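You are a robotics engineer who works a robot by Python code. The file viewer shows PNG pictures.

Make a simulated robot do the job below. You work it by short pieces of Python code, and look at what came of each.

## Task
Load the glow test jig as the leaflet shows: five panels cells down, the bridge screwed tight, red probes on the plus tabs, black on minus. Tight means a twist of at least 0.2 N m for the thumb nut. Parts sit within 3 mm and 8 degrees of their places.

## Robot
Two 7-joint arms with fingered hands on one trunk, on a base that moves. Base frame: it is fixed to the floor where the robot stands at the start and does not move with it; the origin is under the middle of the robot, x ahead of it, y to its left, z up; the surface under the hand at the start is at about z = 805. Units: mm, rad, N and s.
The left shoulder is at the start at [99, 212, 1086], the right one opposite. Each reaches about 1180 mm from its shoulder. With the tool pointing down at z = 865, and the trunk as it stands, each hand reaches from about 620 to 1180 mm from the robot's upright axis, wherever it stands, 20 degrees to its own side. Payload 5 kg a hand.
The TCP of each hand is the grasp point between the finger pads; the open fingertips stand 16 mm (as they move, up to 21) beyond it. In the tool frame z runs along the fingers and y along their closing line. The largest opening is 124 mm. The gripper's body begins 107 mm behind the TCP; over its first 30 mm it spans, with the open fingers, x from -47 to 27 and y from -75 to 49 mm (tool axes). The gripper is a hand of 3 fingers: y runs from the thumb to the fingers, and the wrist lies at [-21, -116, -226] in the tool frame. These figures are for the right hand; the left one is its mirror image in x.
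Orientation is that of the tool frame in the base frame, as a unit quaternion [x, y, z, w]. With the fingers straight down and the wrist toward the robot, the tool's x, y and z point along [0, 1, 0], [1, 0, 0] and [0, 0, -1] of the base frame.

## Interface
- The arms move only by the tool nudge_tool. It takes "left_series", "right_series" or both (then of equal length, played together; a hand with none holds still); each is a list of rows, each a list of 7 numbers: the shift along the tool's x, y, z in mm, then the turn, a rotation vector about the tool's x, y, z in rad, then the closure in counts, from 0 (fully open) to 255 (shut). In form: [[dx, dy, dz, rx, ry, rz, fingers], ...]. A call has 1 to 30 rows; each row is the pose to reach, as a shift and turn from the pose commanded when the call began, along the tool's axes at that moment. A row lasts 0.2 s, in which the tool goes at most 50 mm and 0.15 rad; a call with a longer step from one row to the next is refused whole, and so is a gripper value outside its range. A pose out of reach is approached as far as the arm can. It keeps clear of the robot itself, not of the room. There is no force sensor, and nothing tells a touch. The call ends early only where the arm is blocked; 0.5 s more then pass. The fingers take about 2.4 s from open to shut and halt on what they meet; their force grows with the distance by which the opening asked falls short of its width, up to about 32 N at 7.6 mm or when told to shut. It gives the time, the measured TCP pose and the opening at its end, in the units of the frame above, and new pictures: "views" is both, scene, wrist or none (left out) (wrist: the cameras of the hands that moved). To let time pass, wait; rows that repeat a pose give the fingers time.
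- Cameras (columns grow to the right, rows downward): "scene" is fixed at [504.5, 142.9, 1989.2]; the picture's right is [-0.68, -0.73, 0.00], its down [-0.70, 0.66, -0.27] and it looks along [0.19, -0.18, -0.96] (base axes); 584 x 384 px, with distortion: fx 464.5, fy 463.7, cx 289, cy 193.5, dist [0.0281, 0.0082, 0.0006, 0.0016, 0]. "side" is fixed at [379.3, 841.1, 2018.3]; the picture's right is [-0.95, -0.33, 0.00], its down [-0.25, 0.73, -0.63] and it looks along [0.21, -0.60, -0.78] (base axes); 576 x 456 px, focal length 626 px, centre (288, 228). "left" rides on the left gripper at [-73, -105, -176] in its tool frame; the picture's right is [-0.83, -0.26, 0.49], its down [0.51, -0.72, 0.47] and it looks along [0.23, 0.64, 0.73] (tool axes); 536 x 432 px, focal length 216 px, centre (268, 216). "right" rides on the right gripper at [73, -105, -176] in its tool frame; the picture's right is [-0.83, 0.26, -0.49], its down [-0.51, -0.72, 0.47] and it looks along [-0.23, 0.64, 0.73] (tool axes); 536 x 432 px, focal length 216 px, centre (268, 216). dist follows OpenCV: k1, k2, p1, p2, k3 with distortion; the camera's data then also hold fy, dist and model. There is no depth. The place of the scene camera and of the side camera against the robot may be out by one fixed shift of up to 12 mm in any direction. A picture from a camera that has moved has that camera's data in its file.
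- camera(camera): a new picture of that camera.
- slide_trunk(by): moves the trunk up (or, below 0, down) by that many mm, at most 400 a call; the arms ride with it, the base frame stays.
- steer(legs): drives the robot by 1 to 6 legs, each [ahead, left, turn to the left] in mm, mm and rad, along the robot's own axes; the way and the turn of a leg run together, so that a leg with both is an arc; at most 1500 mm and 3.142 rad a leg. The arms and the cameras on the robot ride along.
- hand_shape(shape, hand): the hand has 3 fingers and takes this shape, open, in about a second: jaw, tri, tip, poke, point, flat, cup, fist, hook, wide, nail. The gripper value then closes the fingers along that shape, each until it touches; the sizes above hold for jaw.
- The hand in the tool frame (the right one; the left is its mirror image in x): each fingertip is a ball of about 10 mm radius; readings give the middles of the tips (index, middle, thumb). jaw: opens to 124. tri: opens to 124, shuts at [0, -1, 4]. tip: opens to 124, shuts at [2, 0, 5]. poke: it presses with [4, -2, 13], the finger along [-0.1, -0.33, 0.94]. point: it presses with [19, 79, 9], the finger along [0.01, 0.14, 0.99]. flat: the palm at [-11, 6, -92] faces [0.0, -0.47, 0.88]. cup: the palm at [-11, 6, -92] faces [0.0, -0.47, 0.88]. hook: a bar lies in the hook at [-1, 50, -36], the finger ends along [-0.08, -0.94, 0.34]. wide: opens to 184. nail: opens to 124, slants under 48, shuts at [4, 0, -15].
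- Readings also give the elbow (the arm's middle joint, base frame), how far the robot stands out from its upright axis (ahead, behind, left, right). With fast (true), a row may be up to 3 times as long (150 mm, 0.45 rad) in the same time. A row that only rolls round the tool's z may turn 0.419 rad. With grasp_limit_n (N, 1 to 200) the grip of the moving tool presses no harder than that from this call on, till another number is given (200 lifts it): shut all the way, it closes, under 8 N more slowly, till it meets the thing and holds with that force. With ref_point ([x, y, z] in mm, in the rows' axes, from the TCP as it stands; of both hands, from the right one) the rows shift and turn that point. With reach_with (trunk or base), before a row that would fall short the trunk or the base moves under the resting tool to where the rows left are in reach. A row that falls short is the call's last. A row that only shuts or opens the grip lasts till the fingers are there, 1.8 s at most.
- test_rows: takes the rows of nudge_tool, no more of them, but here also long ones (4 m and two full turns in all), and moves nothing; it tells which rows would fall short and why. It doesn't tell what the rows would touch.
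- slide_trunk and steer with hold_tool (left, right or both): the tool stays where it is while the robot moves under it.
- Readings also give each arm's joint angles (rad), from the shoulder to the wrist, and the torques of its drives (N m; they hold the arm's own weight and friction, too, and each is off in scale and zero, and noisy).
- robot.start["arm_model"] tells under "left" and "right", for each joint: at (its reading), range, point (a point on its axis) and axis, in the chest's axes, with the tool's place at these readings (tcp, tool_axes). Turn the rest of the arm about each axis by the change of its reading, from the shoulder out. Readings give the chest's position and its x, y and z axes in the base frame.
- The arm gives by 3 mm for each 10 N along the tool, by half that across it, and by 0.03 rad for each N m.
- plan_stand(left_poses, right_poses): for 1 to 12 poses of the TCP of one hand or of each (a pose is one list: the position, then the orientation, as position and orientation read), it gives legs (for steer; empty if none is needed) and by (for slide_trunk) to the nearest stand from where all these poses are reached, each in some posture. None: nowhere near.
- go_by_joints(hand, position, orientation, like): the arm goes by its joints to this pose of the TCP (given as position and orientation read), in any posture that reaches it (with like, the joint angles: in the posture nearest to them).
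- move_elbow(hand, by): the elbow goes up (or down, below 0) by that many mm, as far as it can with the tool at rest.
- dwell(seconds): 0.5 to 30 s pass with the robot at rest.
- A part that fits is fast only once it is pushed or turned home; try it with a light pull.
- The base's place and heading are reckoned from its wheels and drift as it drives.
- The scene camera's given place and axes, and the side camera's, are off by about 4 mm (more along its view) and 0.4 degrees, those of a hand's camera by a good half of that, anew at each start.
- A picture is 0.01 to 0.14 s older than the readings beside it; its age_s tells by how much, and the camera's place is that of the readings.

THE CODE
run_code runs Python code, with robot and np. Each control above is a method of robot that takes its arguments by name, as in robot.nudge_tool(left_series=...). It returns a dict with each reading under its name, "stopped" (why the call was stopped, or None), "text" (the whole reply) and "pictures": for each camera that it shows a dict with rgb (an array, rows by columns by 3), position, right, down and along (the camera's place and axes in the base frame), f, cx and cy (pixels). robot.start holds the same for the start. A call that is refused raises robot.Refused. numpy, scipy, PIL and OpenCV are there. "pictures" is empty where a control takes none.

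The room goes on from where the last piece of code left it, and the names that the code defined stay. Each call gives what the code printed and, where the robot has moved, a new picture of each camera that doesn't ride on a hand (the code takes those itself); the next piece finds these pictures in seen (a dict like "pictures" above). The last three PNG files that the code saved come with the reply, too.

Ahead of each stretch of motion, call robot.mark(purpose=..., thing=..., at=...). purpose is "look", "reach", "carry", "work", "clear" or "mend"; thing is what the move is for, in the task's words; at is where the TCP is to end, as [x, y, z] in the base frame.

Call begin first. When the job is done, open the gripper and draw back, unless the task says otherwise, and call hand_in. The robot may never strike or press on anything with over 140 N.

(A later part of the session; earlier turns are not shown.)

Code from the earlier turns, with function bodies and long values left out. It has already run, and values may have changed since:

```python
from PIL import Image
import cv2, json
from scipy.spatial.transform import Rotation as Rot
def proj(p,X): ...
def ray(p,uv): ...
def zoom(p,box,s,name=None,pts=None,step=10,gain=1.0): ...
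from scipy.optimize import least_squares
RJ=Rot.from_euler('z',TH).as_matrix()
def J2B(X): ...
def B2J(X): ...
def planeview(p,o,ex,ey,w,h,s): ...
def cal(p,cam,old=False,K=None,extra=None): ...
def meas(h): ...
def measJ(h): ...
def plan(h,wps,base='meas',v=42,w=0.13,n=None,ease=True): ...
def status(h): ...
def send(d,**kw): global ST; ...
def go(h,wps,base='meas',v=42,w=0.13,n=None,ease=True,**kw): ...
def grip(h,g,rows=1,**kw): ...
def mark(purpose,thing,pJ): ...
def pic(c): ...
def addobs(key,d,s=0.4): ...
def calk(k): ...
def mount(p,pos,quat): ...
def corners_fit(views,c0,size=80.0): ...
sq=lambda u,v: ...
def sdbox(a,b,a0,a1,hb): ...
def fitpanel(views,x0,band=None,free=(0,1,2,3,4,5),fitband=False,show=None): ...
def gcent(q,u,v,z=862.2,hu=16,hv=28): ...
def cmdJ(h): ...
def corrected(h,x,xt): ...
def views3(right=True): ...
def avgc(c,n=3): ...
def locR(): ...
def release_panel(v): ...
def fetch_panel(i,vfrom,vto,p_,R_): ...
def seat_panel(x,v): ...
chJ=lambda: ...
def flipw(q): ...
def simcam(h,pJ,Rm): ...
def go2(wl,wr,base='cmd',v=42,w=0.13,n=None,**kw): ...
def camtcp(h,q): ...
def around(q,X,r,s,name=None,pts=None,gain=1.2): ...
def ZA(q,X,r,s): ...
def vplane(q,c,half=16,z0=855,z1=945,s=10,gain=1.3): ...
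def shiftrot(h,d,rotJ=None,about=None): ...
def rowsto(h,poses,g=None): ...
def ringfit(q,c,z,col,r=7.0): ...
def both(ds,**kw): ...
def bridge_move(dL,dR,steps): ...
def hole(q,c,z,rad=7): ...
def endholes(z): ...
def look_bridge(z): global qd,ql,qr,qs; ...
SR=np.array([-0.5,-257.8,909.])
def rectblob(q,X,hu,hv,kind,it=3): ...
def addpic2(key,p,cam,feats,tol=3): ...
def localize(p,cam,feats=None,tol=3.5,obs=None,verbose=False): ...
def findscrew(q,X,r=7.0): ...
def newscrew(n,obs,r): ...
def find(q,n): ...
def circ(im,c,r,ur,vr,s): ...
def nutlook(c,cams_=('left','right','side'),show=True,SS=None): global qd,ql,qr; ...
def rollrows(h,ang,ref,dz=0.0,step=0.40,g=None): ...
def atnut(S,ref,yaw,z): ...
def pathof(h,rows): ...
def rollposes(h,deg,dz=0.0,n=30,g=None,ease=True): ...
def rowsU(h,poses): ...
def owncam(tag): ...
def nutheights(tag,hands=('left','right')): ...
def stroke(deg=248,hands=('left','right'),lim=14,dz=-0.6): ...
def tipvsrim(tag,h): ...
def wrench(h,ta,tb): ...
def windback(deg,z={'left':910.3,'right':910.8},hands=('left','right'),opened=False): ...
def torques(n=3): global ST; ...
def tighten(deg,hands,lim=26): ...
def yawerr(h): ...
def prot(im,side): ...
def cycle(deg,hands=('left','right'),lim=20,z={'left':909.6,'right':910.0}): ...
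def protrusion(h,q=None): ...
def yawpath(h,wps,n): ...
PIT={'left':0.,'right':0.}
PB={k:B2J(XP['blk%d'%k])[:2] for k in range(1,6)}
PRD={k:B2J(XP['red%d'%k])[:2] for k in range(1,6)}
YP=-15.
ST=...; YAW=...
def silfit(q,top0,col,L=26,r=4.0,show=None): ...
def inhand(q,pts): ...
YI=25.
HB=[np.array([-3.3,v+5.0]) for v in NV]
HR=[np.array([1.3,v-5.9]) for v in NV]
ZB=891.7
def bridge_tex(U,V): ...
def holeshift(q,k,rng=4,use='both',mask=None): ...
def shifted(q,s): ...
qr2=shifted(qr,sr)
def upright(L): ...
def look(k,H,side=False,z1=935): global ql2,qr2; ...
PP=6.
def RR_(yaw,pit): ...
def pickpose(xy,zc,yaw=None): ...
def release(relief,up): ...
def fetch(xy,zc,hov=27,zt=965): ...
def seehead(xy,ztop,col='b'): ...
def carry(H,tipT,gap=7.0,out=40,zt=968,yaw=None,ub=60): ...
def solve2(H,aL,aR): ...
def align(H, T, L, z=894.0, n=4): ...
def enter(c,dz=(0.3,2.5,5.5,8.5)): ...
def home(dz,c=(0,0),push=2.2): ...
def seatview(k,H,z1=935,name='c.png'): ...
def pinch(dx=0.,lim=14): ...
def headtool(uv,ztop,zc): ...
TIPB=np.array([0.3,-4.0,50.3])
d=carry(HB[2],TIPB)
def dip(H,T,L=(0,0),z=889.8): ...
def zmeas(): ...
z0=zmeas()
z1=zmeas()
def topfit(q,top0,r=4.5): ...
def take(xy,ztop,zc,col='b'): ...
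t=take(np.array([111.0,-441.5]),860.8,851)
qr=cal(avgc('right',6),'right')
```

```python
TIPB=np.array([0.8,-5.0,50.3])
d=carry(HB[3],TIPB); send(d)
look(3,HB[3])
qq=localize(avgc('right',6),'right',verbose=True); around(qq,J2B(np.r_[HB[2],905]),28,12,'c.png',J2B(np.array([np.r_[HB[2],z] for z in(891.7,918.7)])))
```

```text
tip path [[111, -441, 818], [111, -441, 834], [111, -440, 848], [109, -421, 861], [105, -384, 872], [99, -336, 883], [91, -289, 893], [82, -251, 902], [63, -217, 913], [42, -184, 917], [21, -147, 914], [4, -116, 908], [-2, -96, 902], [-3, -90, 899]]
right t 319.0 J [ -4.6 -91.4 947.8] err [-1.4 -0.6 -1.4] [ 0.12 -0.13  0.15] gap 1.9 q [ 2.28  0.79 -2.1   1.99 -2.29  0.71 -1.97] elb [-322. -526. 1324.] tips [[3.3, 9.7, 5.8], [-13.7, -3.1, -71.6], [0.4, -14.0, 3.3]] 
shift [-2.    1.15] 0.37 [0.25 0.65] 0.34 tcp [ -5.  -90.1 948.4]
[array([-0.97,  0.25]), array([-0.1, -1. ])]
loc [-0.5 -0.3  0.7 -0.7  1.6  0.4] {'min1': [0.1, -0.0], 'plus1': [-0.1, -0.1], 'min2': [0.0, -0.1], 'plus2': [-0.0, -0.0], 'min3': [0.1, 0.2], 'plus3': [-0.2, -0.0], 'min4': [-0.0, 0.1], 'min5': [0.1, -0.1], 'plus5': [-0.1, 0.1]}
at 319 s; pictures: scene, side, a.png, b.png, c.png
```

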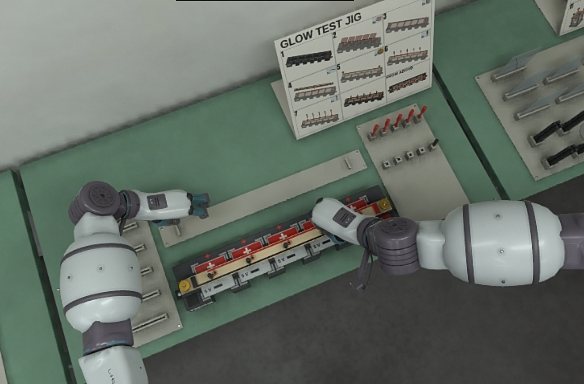

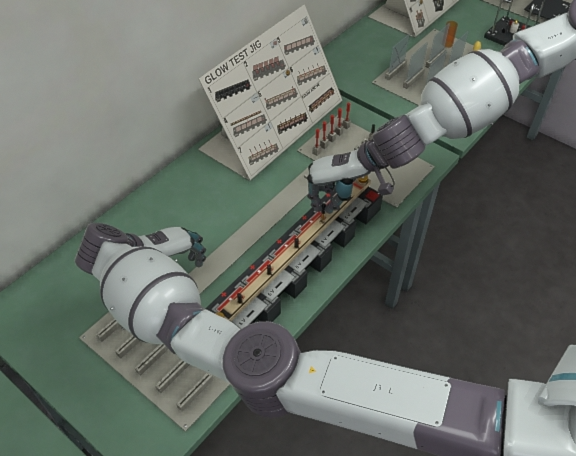

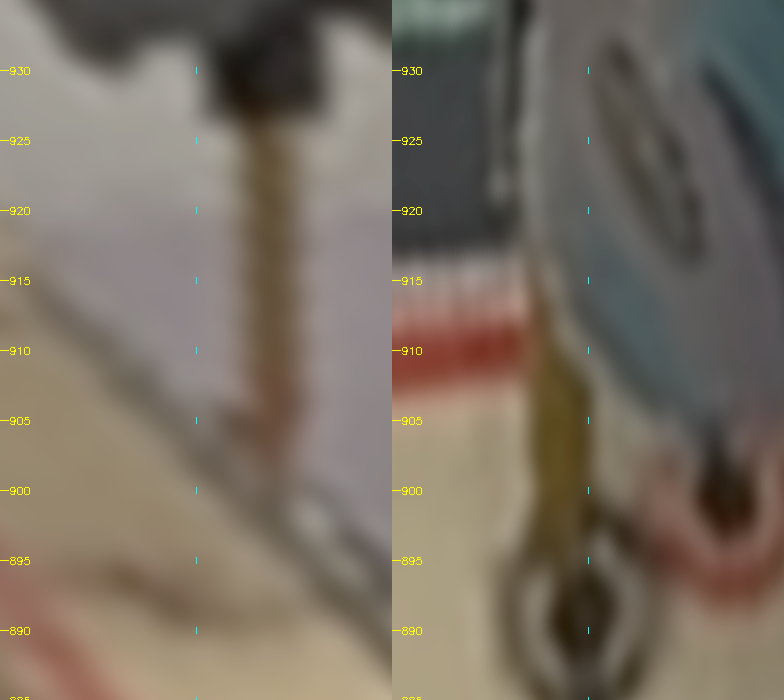

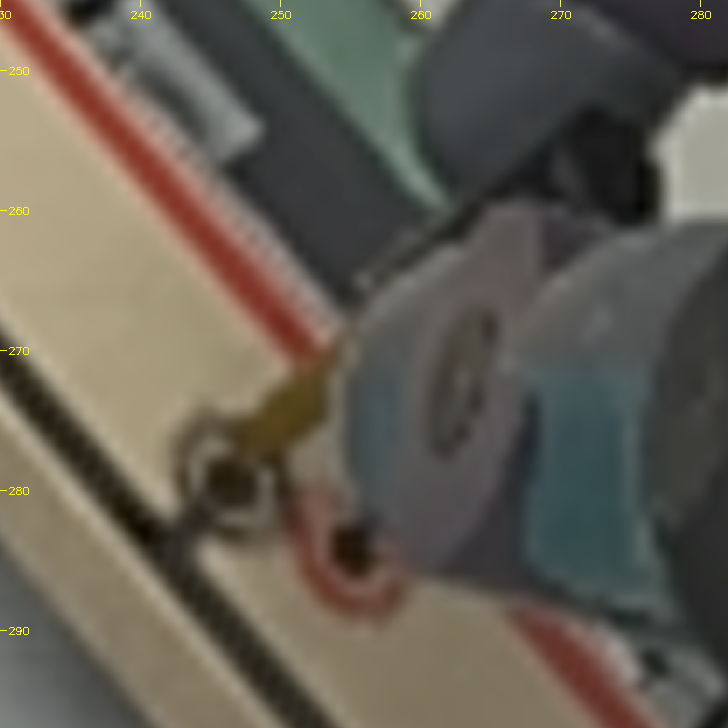

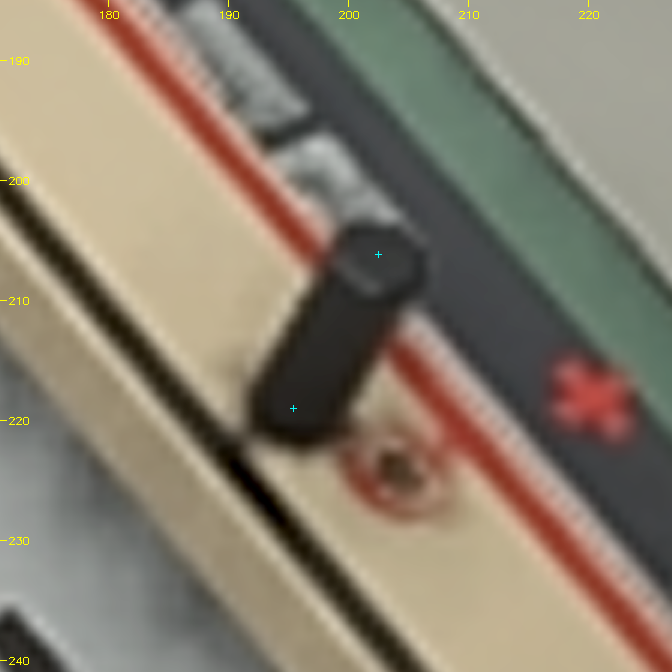

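```python
def headoff(q,H,zr=(903,914),ztop=918.7):
    """sideways offset and top height of a standing black head, on the upright plane through H"""
    cj=B2J(q['position']); d=np.array([H[0]-cj[0],H[1]-cj[1],0]); D=np.linalg.norm(d); d/=D; ex=np.array([d[1],-d[0],0])
    im=planeview(dict(q,rgb=q['rgb'].astype(np.float32)),J2B(np.array([H[0],H[1],930])-ex*12),RJ@ex,np.array([0,0,-1.]),24,45,10).mean(2)
    Z=930-np.arange(im.shape[0])/10; X=np.arange(im.shape[1])/10-12
    row=im[(Z>zr[0])&(Z<zr[1])].mean(0); g=np.gradient(cv2.GaussianBlur(row[None],(0,0),4)[0])
    a=X[X<0][np.argmin(g[X<0])]; b=X[X>0][np.argmax(g[X>0])]; c=(a+b)/2
    col=im[:,np.abs(X-c)<3.2].mean(1); g=np.gradient(cv2.GaussianBlur(col[None],(0,0),4)[0]); m=(Z>916)&(Z<926); zt=Z[m][np.argmin(g[m])]
    zt-=4.0*(cj[2]-ztop)/D
    return c,b-a,zt-ztop,ex
def regleft(ks):
    q=cal(avgc('left',10),'left'); obs=[]
    for k in ks:
        c,w,dz,ex=headoff(q,HB[k]); X=np.r_[HB[k],910.]
        obs.append((J2B(X),proj(q,J2B(X+ex*c+[0,0,dz])))); print(k,round(c,2),round(w,1),round(dz,2),np.round(obs[-1][1]-proj(q,J2B(X)),2))
    X=np.array([o[0] for o in obs]); U=np.array([o[1] for o in obs])
    def mod(e):
        A=Rot.from_rotvec(e[3:]).as_matrix(); return dict(q,position=q['position']+e[:3],right=A@q['right'],down=A@q['down'],along=A@q['along'])
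    s=least_squares(lambda e: np.r_[((proj(mod(e),X)-U)/0.15).ravel(),e/[1.5,1.5,1.5,.004,.004,.004]],np.zeros(6),x_scale=[1,1,1,.003,.003,.003])
    q2=mod(s.x); print('fit',np.round(s.x[:3],1),np.round(1000*s.x[3:],1),'res',np.round(proj(q2,X)-U,2).tolist(),'shifts',[np.round(proj(q2,J2B(np.r_[h_,ZB]))-proj(q,J2B(np.r_[h_,ZB])),2).tolist() for h_ in HB])
    return q2
ql2=regleft([0,1,2])
V=[vplane(ql2,HB[3],14,885,935,14)[0],vplane(ql2,SR,14,885,935,14)[0],vplane(qq,HB[3],14,885,935,14)[0]]; Image.fromarray(np.hstack(V)).save('a.png')
```

```text
0 -1.65 9.5 -4.62 [-2.03  6.58]
1 -1.8 9.4 0.24 [-1.77  0.71]
2 -1.85 9.1 0.31 [-1.31  0.58]
fit [-7.1 -2.2  1.9] [16.1  0.3 10.5] res [[-0.05, -0.62], [0.16, 1.3], [-0.09, -0.62]] shifts [[-2.31, 5.81], [-1.69, 2.14], [-1.42, 0.15], [-1.27, -1.09], [-1.18, -1.95]]
at 319 s; pictures: a.png
```

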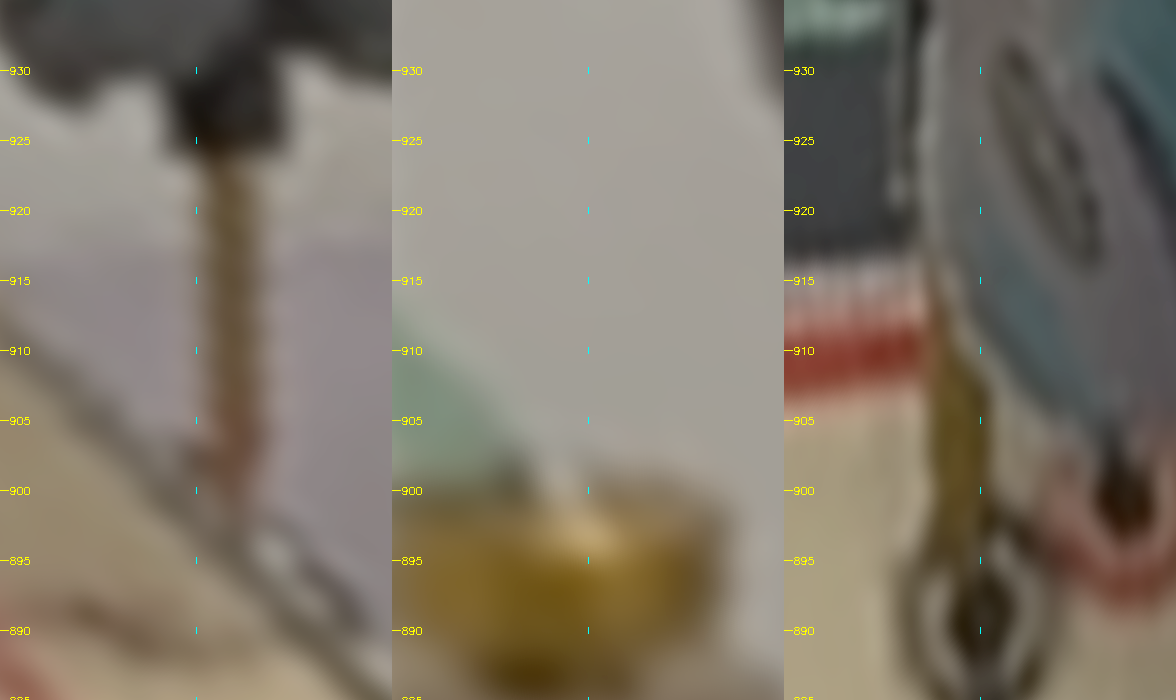

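```python
def regleft(ks):
    q=cal(avgc('left',10),'left'); ob=[]
    for k in ks:
        c,w,dz,ex=headoff(q,HB[k]); ob.append((k,c,dz,ex)); print(k,round(c,2),round(w,1),round(dz,2))
    def mod(e):
        A=Rot.from_rotvec(e[3:]).as_matrix(); return dict(q,position=q['position']+e[:3],right=A@q['right'],down=A@q['down'],along=A@q['along'])
    def f(e):
        q2=mod(e); r=[]; cj=B2J(q2['position'])
        for k,c,dz,ex in ob:
            good=k>0 and abs(dz)<3
            uv=proj(q,J2B(np.r_[HB[k],918.7+(dz if good else 0)]+ex*c)); d=RJ.T@ray(q2,uv); n=np.array([-ex[1],ex[0],0])
            P=cj+d*((np.r_[HB[k],0]-cj)@n)/(d@n); r+=[(P-np.r_[HB[k],0])@ex/0.15,(P[2]-918.7)/0.25*good]
        return np.r_[r,e/[1.5,1.5,1.5,.003,.003,.003]]
    s=least_squares(f,np.zeros(6),x_scale=[1,1,1,.003,.003,.003]); q2=mod(s.x)
    print('fit',np.round(s.x[:3],1),np.round(1000*s.x[3:],1),'res',np.round(f(s.x)[:-6],1))
    return q2
ql2=regleft([0,1,2])
V=[vplane(ql2,HB[3],14,885,935,14)[0],vplane(ql2,SR,14,885,935,14)[0],vplane(qq,HB[3],14,885,935,14)[0]]; Image.fromarray(np.hstack(V)).save('a.png')
```

```text
0 -1.65 9.5 -4.62
1 -1.8 9.4 0.24
2 -1.85 9.1 0.31
fit [-0.9  1.  -0.2] [ 0.5  0.2 -1.2] res [ 0.  -0.  -0.2  0.   0.1 -0. ]
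at 319 s; pictures: a.png
```

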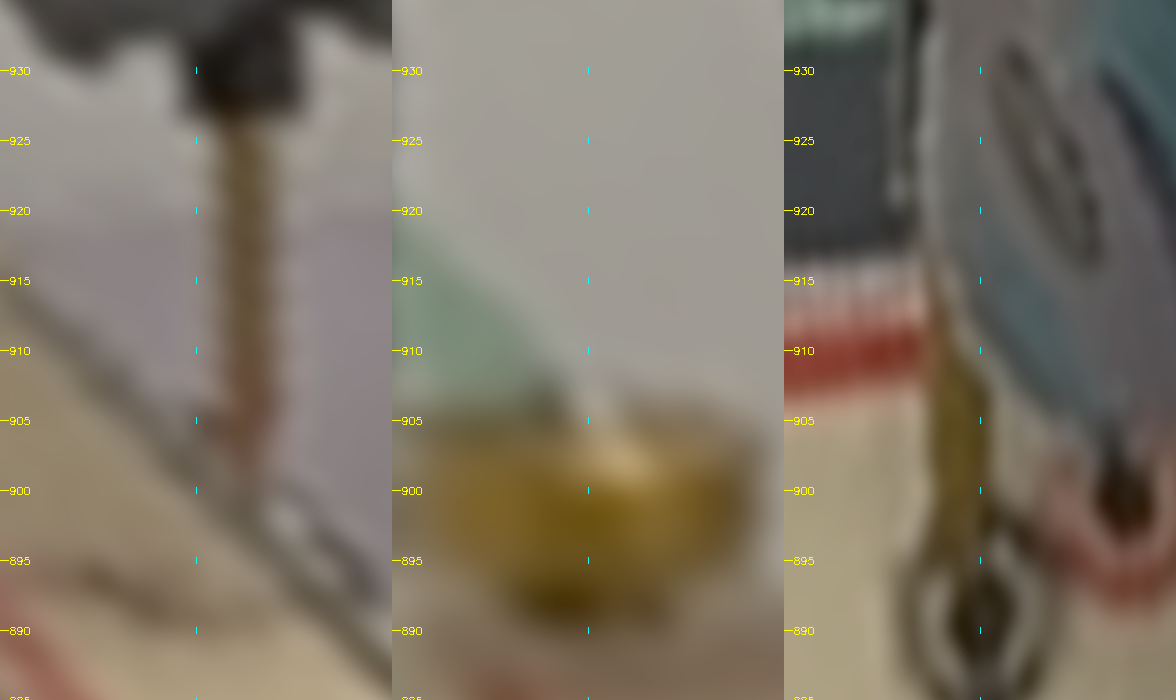

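```python
def look(k,H,z1=935,ks=None):
    global ql2,qr2
    import io,contextlib
    with contextlib.redirect_stdout(io.StringIO()) as f_:
        ql2=regleft(ks if ks is not None else list(range(k)))
    print(f_.getvalue().split('\n')[-2])
    qr2=localize(avgc('right',6),'right'); print('tcp',np.round(camtcp('right',qr2)[0],1))
    V=[vplane(q,H,14,885,z1,14) for q in(ql2,qr2)]
    Image.fromarray(np.hstack([v[0] for v in V])).save('a.png'); print([np.round(v[1][:2],2) for v in V])
    around(qr2,J2B(np.r_[H,ZB+15]),26,14,'b.png')
qr2=qq
e=solve2(HB[3],3.7,-1.4); print(e)
dip(HB[3],np.r_[HB[3]+e,898.3],(-0.01,0.0))
look(3,HB[3])
```

```text
[-3.37  1.74]
err [-1.4  0.2 -1.4] move [ 2.5 -1.6 -9.3]
right t 320.4 J [ -1.5 -93.5 939.4] err [-0.4 -1.  -0.5] [ 0.01 -0.13  0.13] gap 1.3 q [ 2.26  0.8  -2.1   1.98 -2.32  0.71 -1.96] elb [-320. -529. 1323.] tips [[3.3, 9.7, 5.8], [-13.7, -3.1, -71.6], [2.5, -14.1, 4.3]] 
fit [-1.1  0.8 -0.1] [ 0.7  0.2 -1. ] res [ 0.2  0.  -0.5 -0.1  0.2  0.1]
tcp [ -1.9 -92.4 939.8]
[array([-0.97,  0.25]), array([-0.08, -1.  ])]
at 320 s; pictures: scene, side, a.png, b.png
```

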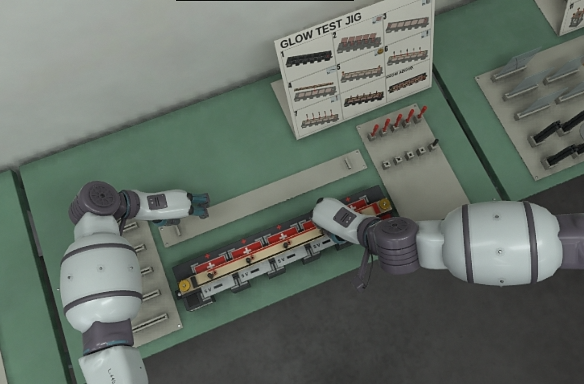

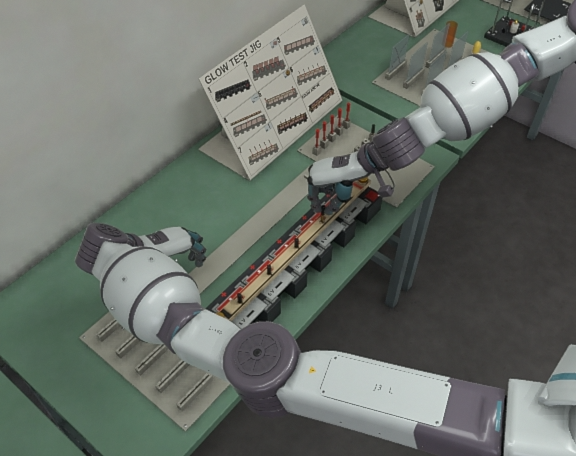

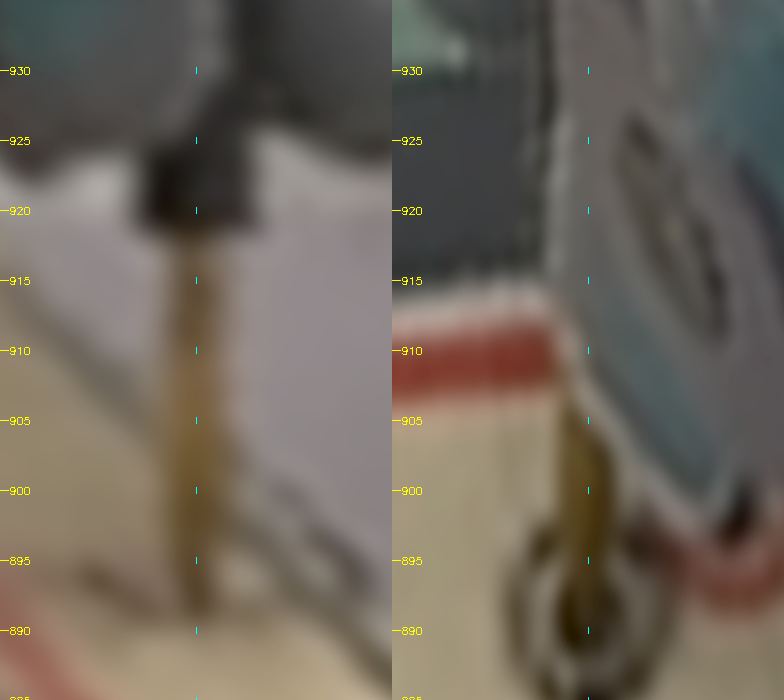

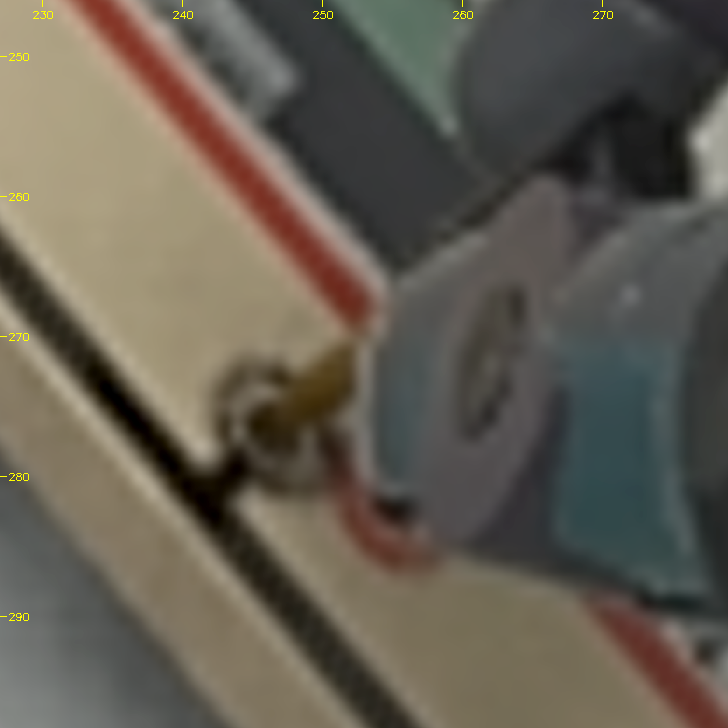

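```python
z0=zmeas(); home(27.2,push=2.0); z1=zmeas(); print('went',z0-z1)
seatview(3,HB[3],name='b.png')
assert z0-z1>25.5
release(0.3,41)
fetch(PB[5]+[0.5,-0.6],851)
x=seehead(PB[5]+[0.5,-0.6],860.8); print('meas-cam',np.round(measJ('right')[0]-camtcp('right',cal(pic('right'),'right'))[0],1))
ql2=regleft([0,1,2,3]); Image.fromarray(np.hstack([vplane(ql2,HB[k],14,885,935,10)[0] for k in range(5)])).save('c.png')
```

```text
right t 322.1 J [ -2.6 -92.9 911.4] err [-1.4 -0.5  0.7] [ 0.01 -0.13  0.13] gap 1.3 q [ 2.2   0.79 -2.09  1.96 -2.38  0.7  -1.94] elb [-316. -528. 1298.] tips [[3.3, 9.7, 5.8], [-13.7, -3.1, -71.6], [2.5, -14.1, 4.3]] 
wrench [ 0.2 -1.1  0.2] camtcp [ -1.3 -91.5 911.8] cmd [ -1.2 -92.5 910.7]
went 27.95354277924298
right t 325.4 J [ -1.5 -92.  952.5] err [-0.3  0.5  0.5] [ 0.01 -0.13  0.13] gap 33.5 q [ 2.28  0.8  -2.09  1.98 -2.29  0.71 -1.98] elb [-323. -530. 1327.] tips [[0.8, 25.8, 5.6], [-13.4, -4.0, -57.3], [0.2, -27.6, 2.9]] 
right t 328.8 J [ 109.3 -475.2  881.6] err [-0.7 -1.2 -1.3] [0.1  0.3  0.02] gap 33.5 q [ 2.17  1.05 -2.12  1.54 -2.25  0.7  -1.93] elb [-407. -611. 1271.] tips [[0.8, 25.8, 5.6], [-13.4, -4.0, -57.3], [0.2, -27.6, 2.9]] 
head [ 112.   -474.54    0.06   -0.72    4.43] 0.12 tcp [ 109.8 -474.4  882.4] cmd [ 110.  -474.   882.9]
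meas-cam [-0.4 -0.8 -0.8]
0 -1.6 9.4 -4.62
1 -1.8 9.4 0.14
2 -1.85 9.1 0.21
3 -1.9 9.0 0.13
fit [-1.1  1.  -0.2] [ 0.   0.4 -1. ] res [ 0.1  0.  -0.3  0.  -0.1  0.1  0.1 -0.2]
at 329 s; pictures: scene, side, b.png, a.png, c.png
```

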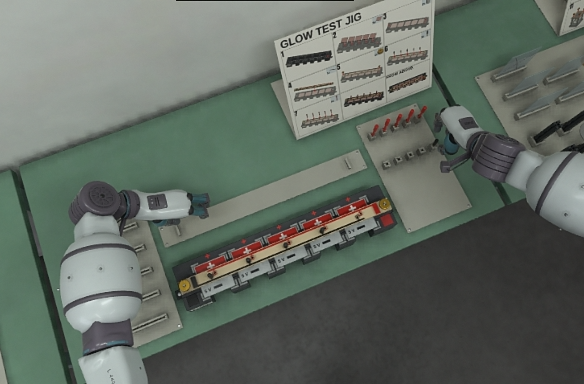

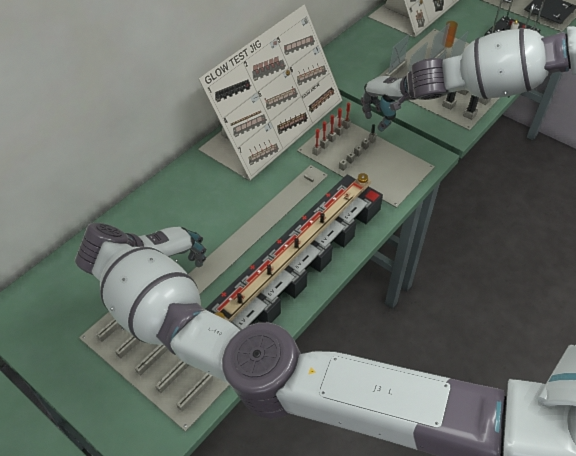

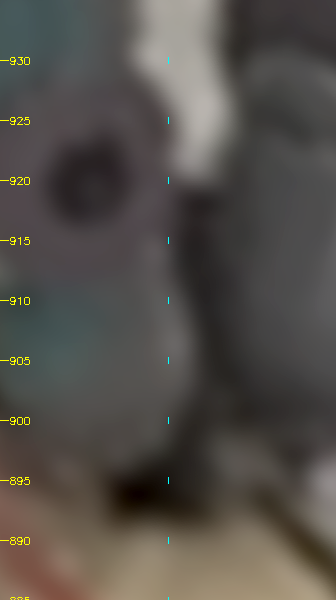

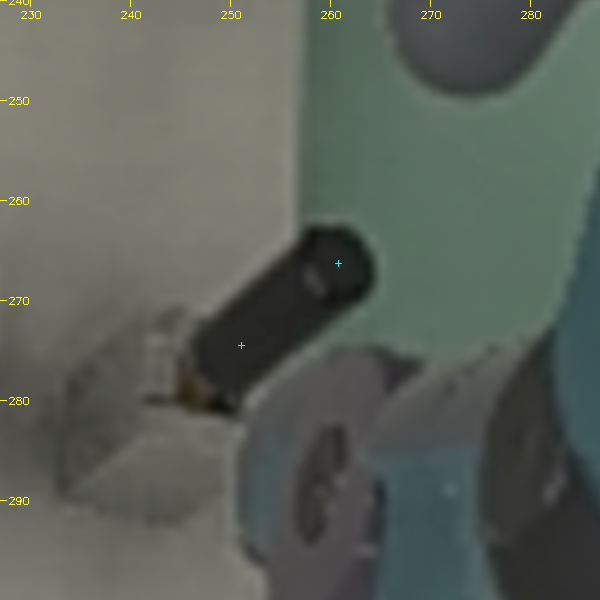

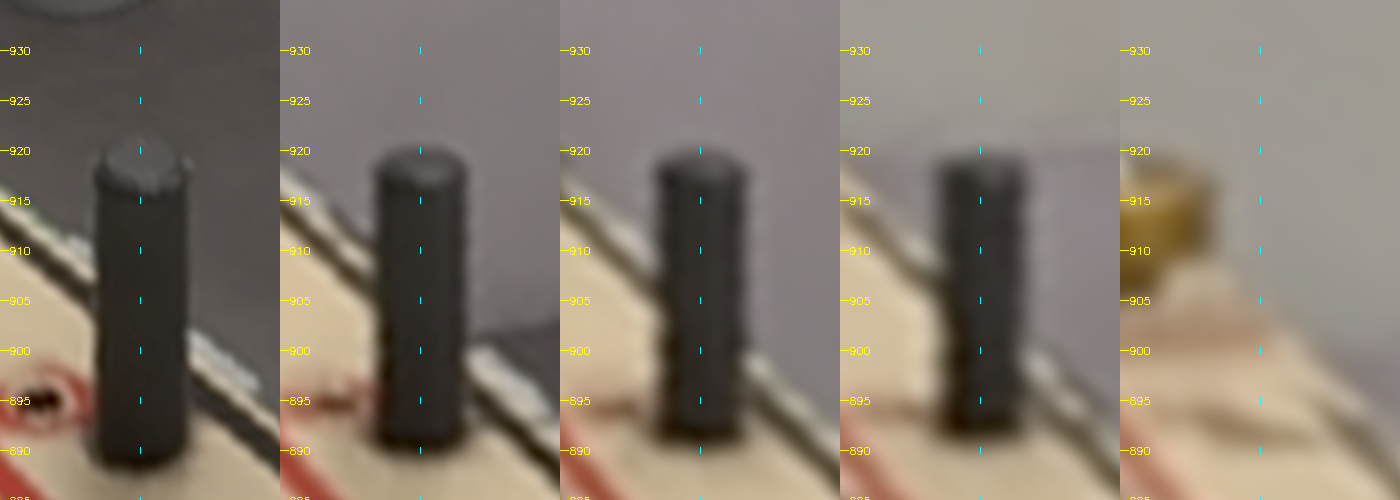

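```python
GP=np.array([-0.6,0.0,5.0])
t=take(np.array([111.3,-474.6]),860.8,851)
assert -2.2<t[0]<0.8
pinch()
ft=ST['right_fingertips']; assert ft[0][1]-ft[2][1]>21.5
TIPB=np.array([0.8,-6.0,50.3])
d=carry(HB[4],TIPB); send(d)
look(4,HB[4])
```

```text
right t 330.1 J [ 109.4 -473.8  854.6] err [-1.5  0.1 -1.4] [0.1  0.3  0.02] gap 24.1 q [ 2.12  1.03 -2.11  1.52 -2.29  0.68 -1.89] elb [-400. -605. 1259.] tips [[1.8, 22.7, 6.4], [-13.0, -3.8, -55.3], [-0.6, -23.7, 4.3]] 
head [ 110.71 -474.13   -0.33   -1.      4.32] 0.17 in tool [-0.28  0.72  3.9 ] px [274.7 256.5]
right t 332.2 J [ 109.3 -473.5  854.7] err [-1.6  0.4 -1.3] [0.1  0.3  0.02] gap 0.7 q [ 2.12  1.03 -2.11  1.52 -2.29  0.68 -1.89] elb [-400. -605. 1259.] tips [[3.0, 12.2, 5.9], [-13.4, -4.6, -70.5], [0.0, -13.4, 3.8]] 
tip path [[110, -473, 817], [110, -473, 832], [110, -473, 845], [110, -461, 856], [108, -431, 864], [105, -390, 872], [100, -344, 879], [94, -301, 888], [87, -267, 897], [65, -246, 912], [30, -227, 916], [3, -208, 907], [-2, -192, 901], [-3, -185, 899]]
right t 335.5 J [  -3.7 -186.   950.2] err [-1.4 -0.6  0.8] [ 0.12  0.13 -0.17] gap 3.3 q [ 2.3   0.97 -2.1   1.98 -2.17  0.65 -2.21] elb [-383. -586. 1307.] tips [[3.9, 10.0, 5.0], [-13.4, -3.2, -72.0], [0.3, -13.3, 3.9]] 
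fit [-1.1  1.2 -0.3] [ 0.1  0.4 -0.6] res [ 0.2 -0.  -0.3  0.2 -0.3 -0.1  0.3 -0. ]
tcp [  -3.3 -184.3  949.2]
[array([-0.98,  0.2 ]), array([-0.11, -0.99])]
at 335 s; pictures: scene, side, c.png, a.png, b.png
```

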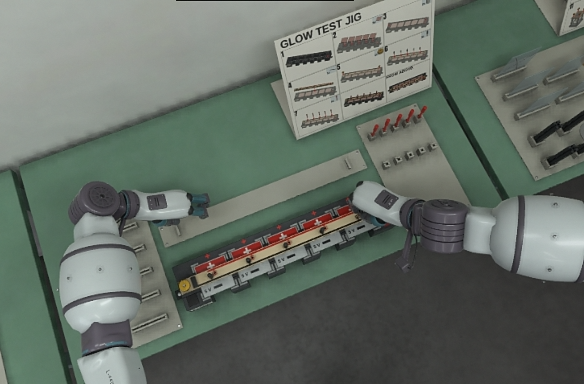

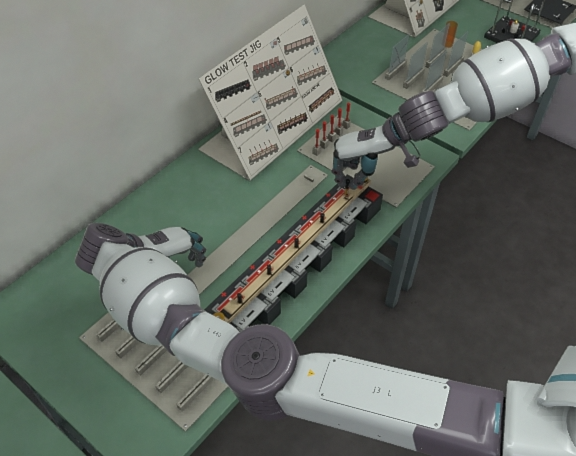

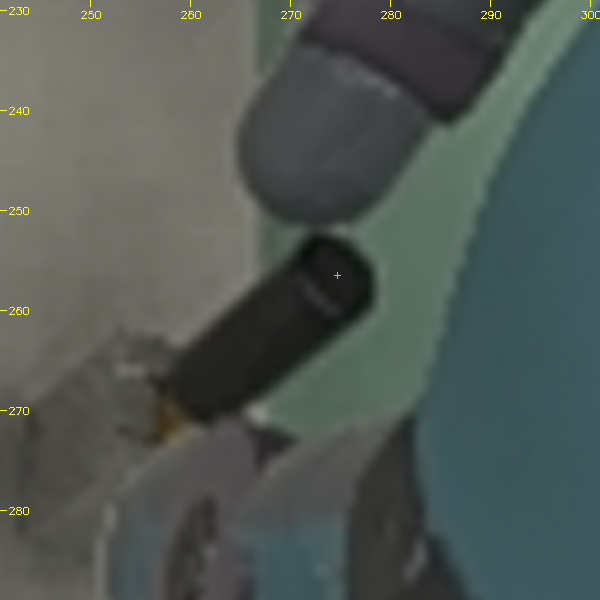

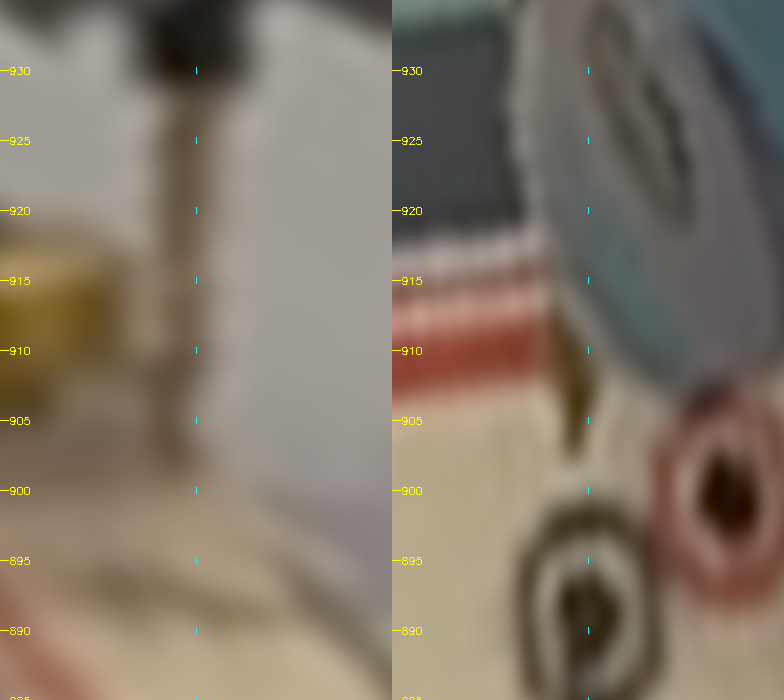

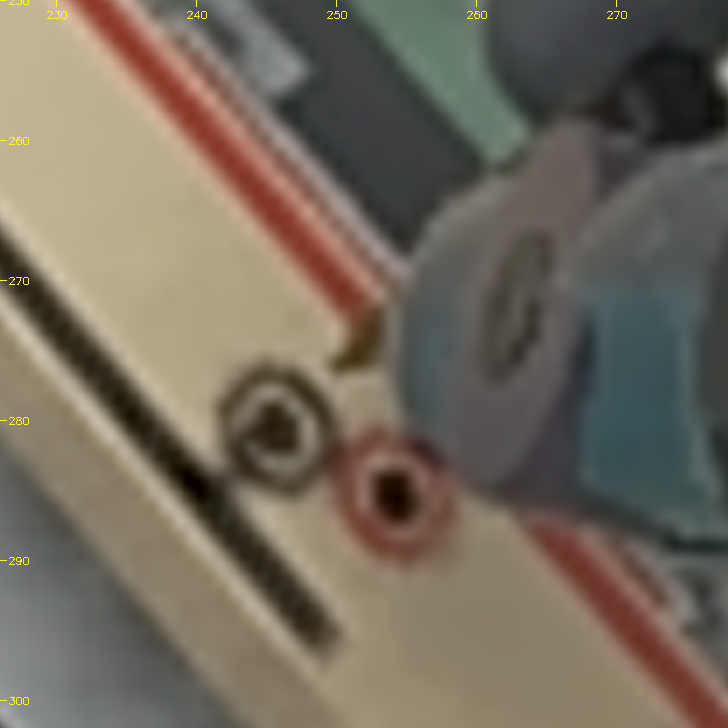

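```python
e=solve2(HB[4],-1.85,-1.25); L=solve2(HB[4],-0.05,0.0); print(e,L)
dip(HB[4],np.r_[HB[4]+e,900.0],L)
look(4,HB[4])
```

```text
[2.1  1.02] [ 0.05 -0.01]
err [-1.2  0.2  0.3] move [ -2.8  -0.9 -10. ]
right t 336.8 J [  -1.4 -186.9  939.6] err [ 1.3 -0.3  0.3] [-0.09 -0.04 -0.27] gap 1.0 q [ 2.3   0.96 -2.11  1.95 -2.09  0.64 -2.27] elb [-377. -582. 1308.] tips [[2.8, 12.1, 6.4], [-13.4, -3.2, -72.0], [0.3, -13.3, 3.9]] 
fit [-1.2  1.  -0.3] [-0.   0.5 -0.8] res [ 0.2  0.  -0.5  0.1  0.   0.1  0.2 -0.2]
tcp [  -2.8 -186.   938.6]
[array([-0.98,  0.2 ]), array([-0.1, -1. ])]
at 337 s; pictures: scene, side, a.png, b.png
```

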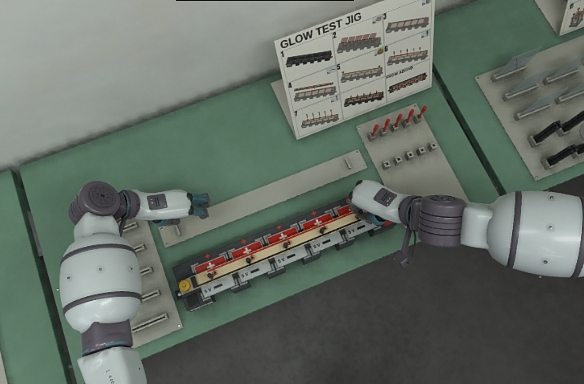

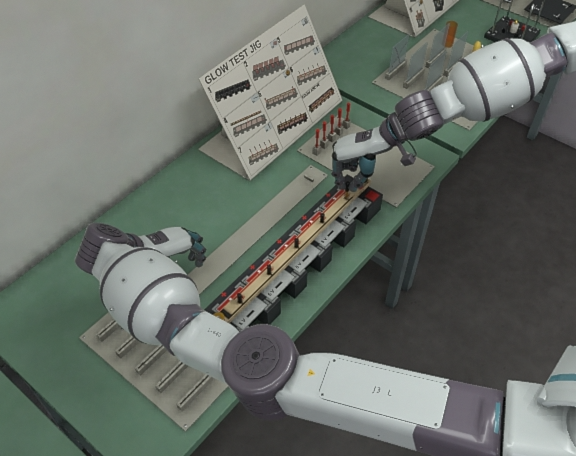

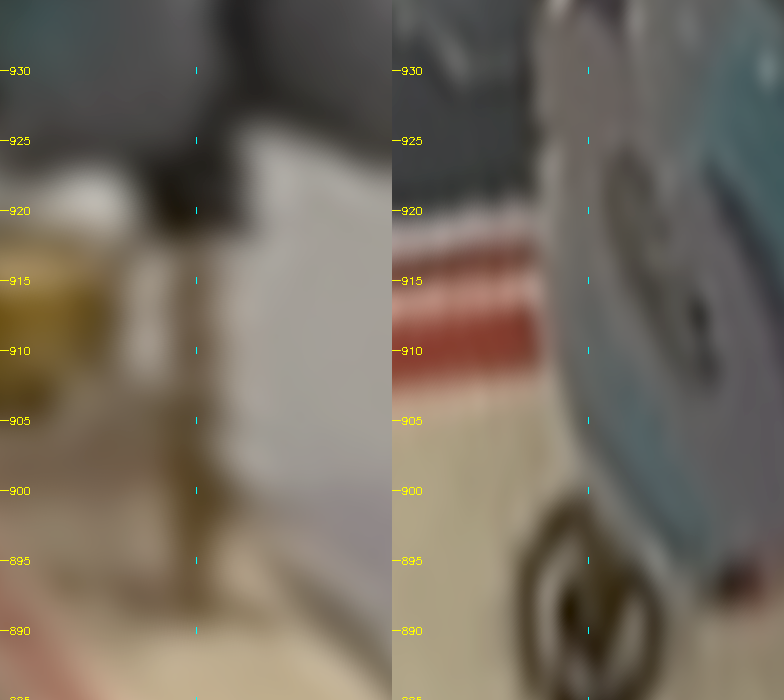

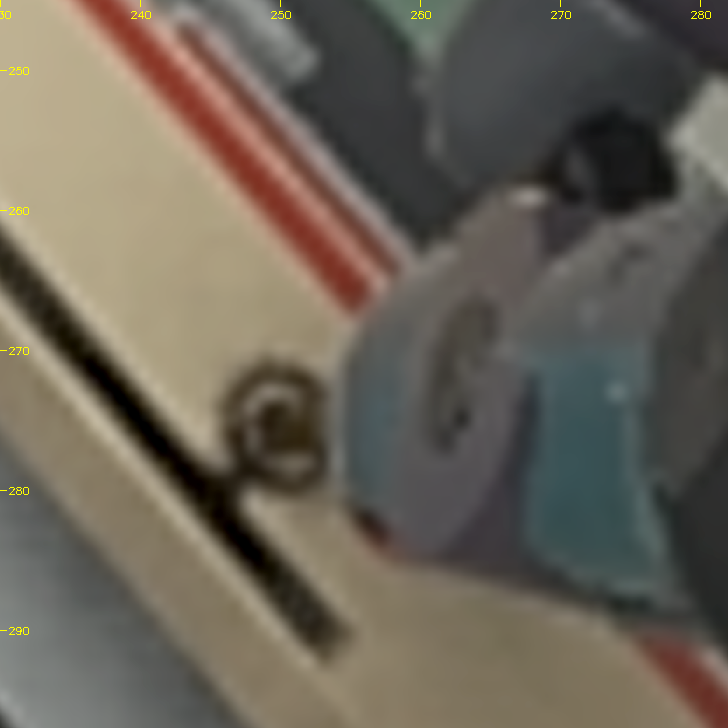

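```python
def redfit(q,top0):
    a=q['rgb'].astype(float); rd=a[...,0]-a[...,1]; c=np.round(proj(q,J2B(np.array(top0)-[0,0,8]))).astype(int); fg=np.median(rd[c[1]-1:c[1]+2,c[0]-1:c[0]+2])
    im=100-np.clip(rd,3,fg); return silfit(dict(q,rgb=np.dstack([im]*3)),top0,'r',L=24,r=4.5)
def seered(xy,ztop=891.4):
    qr=cal(avgc('right',6),'right'); tp,tR=camtcp('right',qr); tb=0.4*tp+0.35*measJ('right')[0]+0.25*cmdJ('right')[0]
    qr=dict(qr,position=qr['position']+RJ@(tb-tp)); x,e=redfit(qr,np.r_[xy,ztop])
    print('head',np.round(x,2),round(e,2),'tcp',np.round(tp,1),'cmd',np.round(cmdJ('right')[0],1))
    around(qr,J2B(np.r_[xy,ztop-25]),34,10,'a.png',J2B(np.array([np.r_[x[:2],ztop],np.r_[x[:2]+x[2:4],ztop-24],np.r_[x[:2],834]])))
    return x
z0=zmeas(); home(27.0,(0,0.7),push=2.0); z1=zmeas(); print('went',z0-z1)
assert z0-z1>25.5
release(0.3,42)
THING='red probe'
fetch(PRD[1]+[0.4,-0.4],881.5,zt=972)
x=seered(PRD[1])
ql2=regleft([0,1,2,3,4]); Image.fromarray(np.hstack([vplane(ql2,HB[k],14,885,935,10)[0] for k in range(5)])).save('c.png')
```

```text
right t 338.7 J [  -3.  -186.6  911.2] err [-0.3 -0.7  0.9] [ 0.17 -0.02 -0.18] gap 1.8 q [ 2.24  0.95 -2.1   1.94 -2.15  0.62 -2.23] elb [-371. -582. 1294.] tips [[2.5, 11.5, 5.7], [-13.2, -2.9, -70.8], [1.2, -13.1, 4.1]] 
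wrench [-0.7 -0.6 -2.5] camtcp [  -3.  -185.   910.9] cmd [  -2.7 -185.9  910.3]
went 28.167581371332744
right t 341.6 J [  -2.1 -186.3  951.4] err [ 0.5 -0.4 -1.2] [ 0.    0.17 -0.18] gap 30.3 q [ 2.32  0.96 -2.11  1.96 -2.06  0.65 -2.28] elb [-377. -586. 1316.] tips [[1.9, 26.4, 5.2], [-13.2, -4.0, -56.9], [-0.5, -26.8, 3.5]] 
right t 343.8 J [ 195.9 -333.1  912.5] err [-0.9  0.2 -1. ] [ 0.36  0.06 -0.07] gap 30.3 q [ 2.14  0.77 -2.05  1.4  -2.18  0.81 -1.85] elb [-307. -519. 1279.] tips [[1.9, 26.4, 5.2], [-13.2, -4.0, -56.9], [-0.5, -26.8, 3.5]] 
head [ 197.32 -333.69    1.05    0.07    4.24] 0.06 tcp [ 196.9 -332.7  912.4] cmd [ 196.7 -333.2  913.5]
0 -1.5 9.4 -4.52
1 -1.65 9.3 0.34
2 -1.7 9.2 0.41
3 -1.75 8.9 0.23
4 -1.45 8.5 0.28
fit [-1.5  1.  -0.7] [-0.5  0.6  0.4] res [ 0.3 -0.  -0.   0.1 -0.4  0.3 -0.9 -0.4  0.9  0. ]
at 344 s; pictures: scene, side, a.png, c.png
```

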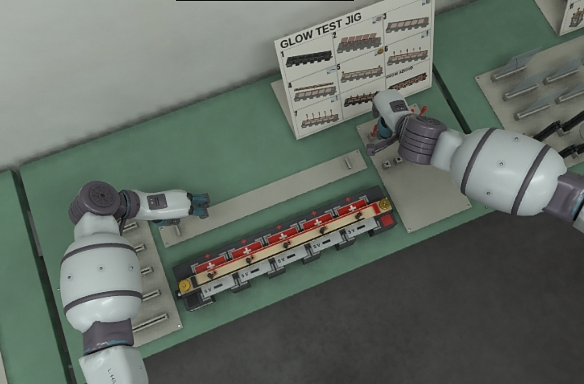

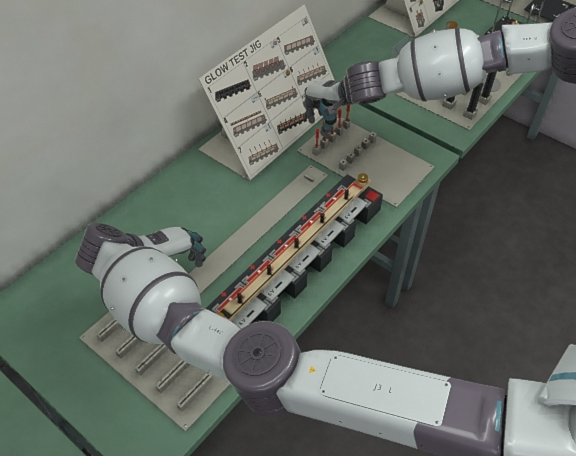

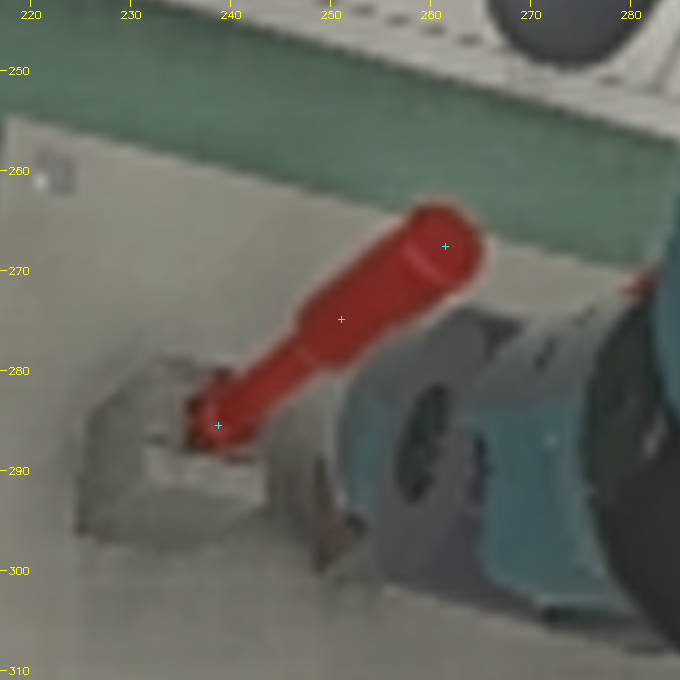

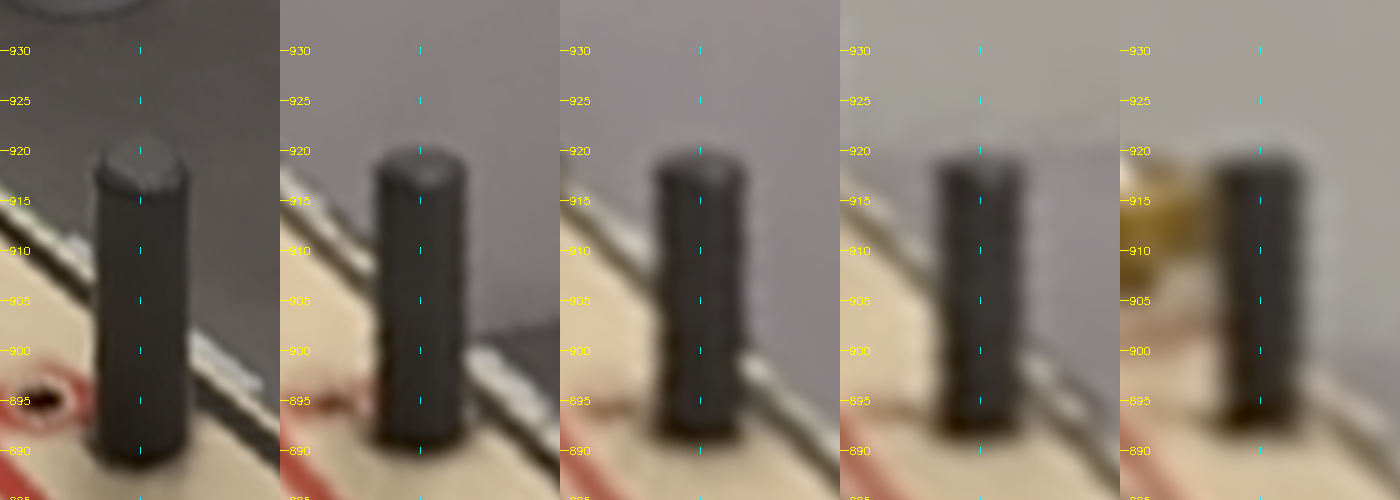

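```python
def carryR(H,tipT,gap=7.5,out=36,zt=1003,yaw=None):
    yaw=YI if yaw is None else yaw
    p,Rm=cmdJ('right'); YAW['right']=YP; PIT['right']=PP
    end=np.r_[H+[1.2,-2.6],ZB+gap]-RR_(yaw,PP)@tipT
    mark('carry',THING,end-[1.2,-2.6,gap+29])
    a=p+[0,0,out]; pre=end+[16,-18,9]
    D=np.linalg.norm(pre-a); mid=a+(pre-a)*0.5; mid[2]=zt-8; mid[0]+=4
    b=a+(pre-a)*min(0.2,60/D); b[2]=a[2]+42
    wps=[(a,YP,PP,255,out*2.6),(b,YP+(yaw-YP)*0.15,PP,255,np.linalg.norm(b-a)),(mid,(YP+yaw)/2,PP,255,np.linalg.norm(mid-b)),(pre,yaw-0.5,PP,255,np.linalg.norm(pre-mid)),(end,yaw,PP,255,58)]
    n=int(np.ceil(sum(w[4] for w in wps)/44))+1
    while True:
        ps_=yawpath('right',wps,n); P=np.array([p]+[q[0] for q in ps_])
        if np.linalg.norm(np.diff(P,axis=0),axis=1).max()<49: break
        n+=1
    tips=np.array([q[0]+q[1]@tipT for q in ps_]); print('tip path',np.round(tips).astype(int).tolist())
    # clearance from the standing black heads, the right nut and the jig
    tt=np.vstack([np.linspace(tips[i],tips[i+1],8) for i in range(len(tips)-1)])
    cl=min(np.hypot(*(t[:2]-h_))-6.5 for t in tt for h_ in HB if t[2]<924); cn=min(np.hypot(*(t[:2]-np.array(SR[:2])))-15 for t in tt if t[2]<914)
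    low=min(t[2] for t in tt if t[0]<70); print('clear',round(cl,1),round(cn,1),round(low,1)); assert cl>6 and cn>12 and low>895
    return {'right':rowsU('right',ps_)}
t=take(np.array([197.5,-333.7]),891.4,881.5,col='r')
assert -2.2<t[0]<0.8
pinch()
ft=ST['right_fingertips']; assert ft[0][1]-ft[2][1]>21
TIPR=np.array([1.0,-8.0,80.6])
d=carryR(HR[0],TIPR); send(d)
look(0,HR[0],z1=955,ks=[0,1,2,3])
```

```text
right t 344.9 J [ 197.3 -334.4  884.9] err [ 0.2 -1.4 -1.6] [ 0.36  0.06 -0.07] gap 27.4 q [ 2.1   0.76 -2.05  1.38 -2.22  0.79 -1.82] elb [-303. -516. 1266.] tips [[2.2, 24.3, 4.8], [-13.2, -4.0, -56.9], [0.2, -25.2, 4.0]] 
head [ 198.17 -333.54    0.24   -0.01    4.22] 0.06 in tool [-0.16  0.96  3.61] px [275.2 256.3]
right t 347.2 J [ 197.3 -334.4  885.4] err [ 0.2 -1.4 -1.1] [ 0.28 -0.02 -0.07] gap 2.8 q [ 2.1   0.76 -2.05  1.38 -2.22  0.79 -1.82] elb [-303. -516. 1266.] tips [[3.5, 11.6, 5.6], [-12.4, -4.4, -70.1], [-0.8, -13.6, 4.5]] 
tip path [[198, -332, 814], [198, -332, 830], [196, -328, 850], [183, -292, 876], [171, -256, 889], [158, -220, 898], [145, -181, 906], [132, -142, 911], [119, -103, 914], [105, -65, 914], [91, -22, 914], [76, 22, 913], [61, 66, 912], [46, 106, 911], [32, 139, 910], [19, 162, 908], [8, 177, 903], [2, 182, 899]]
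clear 8.2 147.7 899.2
right t 351.2 J [  3.2 179.1 980.3] err [ 0.7 -1.3  0.1] [ 0.09 -0.23 -0.02] gap 1.9 q [ 2.2   0.28 -1.92  1.75 -2.23  0.94 -1.78] elb [-213. -309. 1325.] tips [[3.5, 11.6, 5.6], [-12.3, -3.0, -71.2], [1.1, -13.4, 4.5]] 
fit [-0.9  1.  -0.2] [ 0.   0.4 -1.2] res [ 0.1  0.  -0.1  0.1 -0.2 -0.1  0.1 -0. ]
tcp [  2.5 180.2 980.4]
[array([-0.83,  0.56]), array([-0.08, -1.  ])]
at 351 s; pictures: scene, side, c.png, a.png, b.png
```

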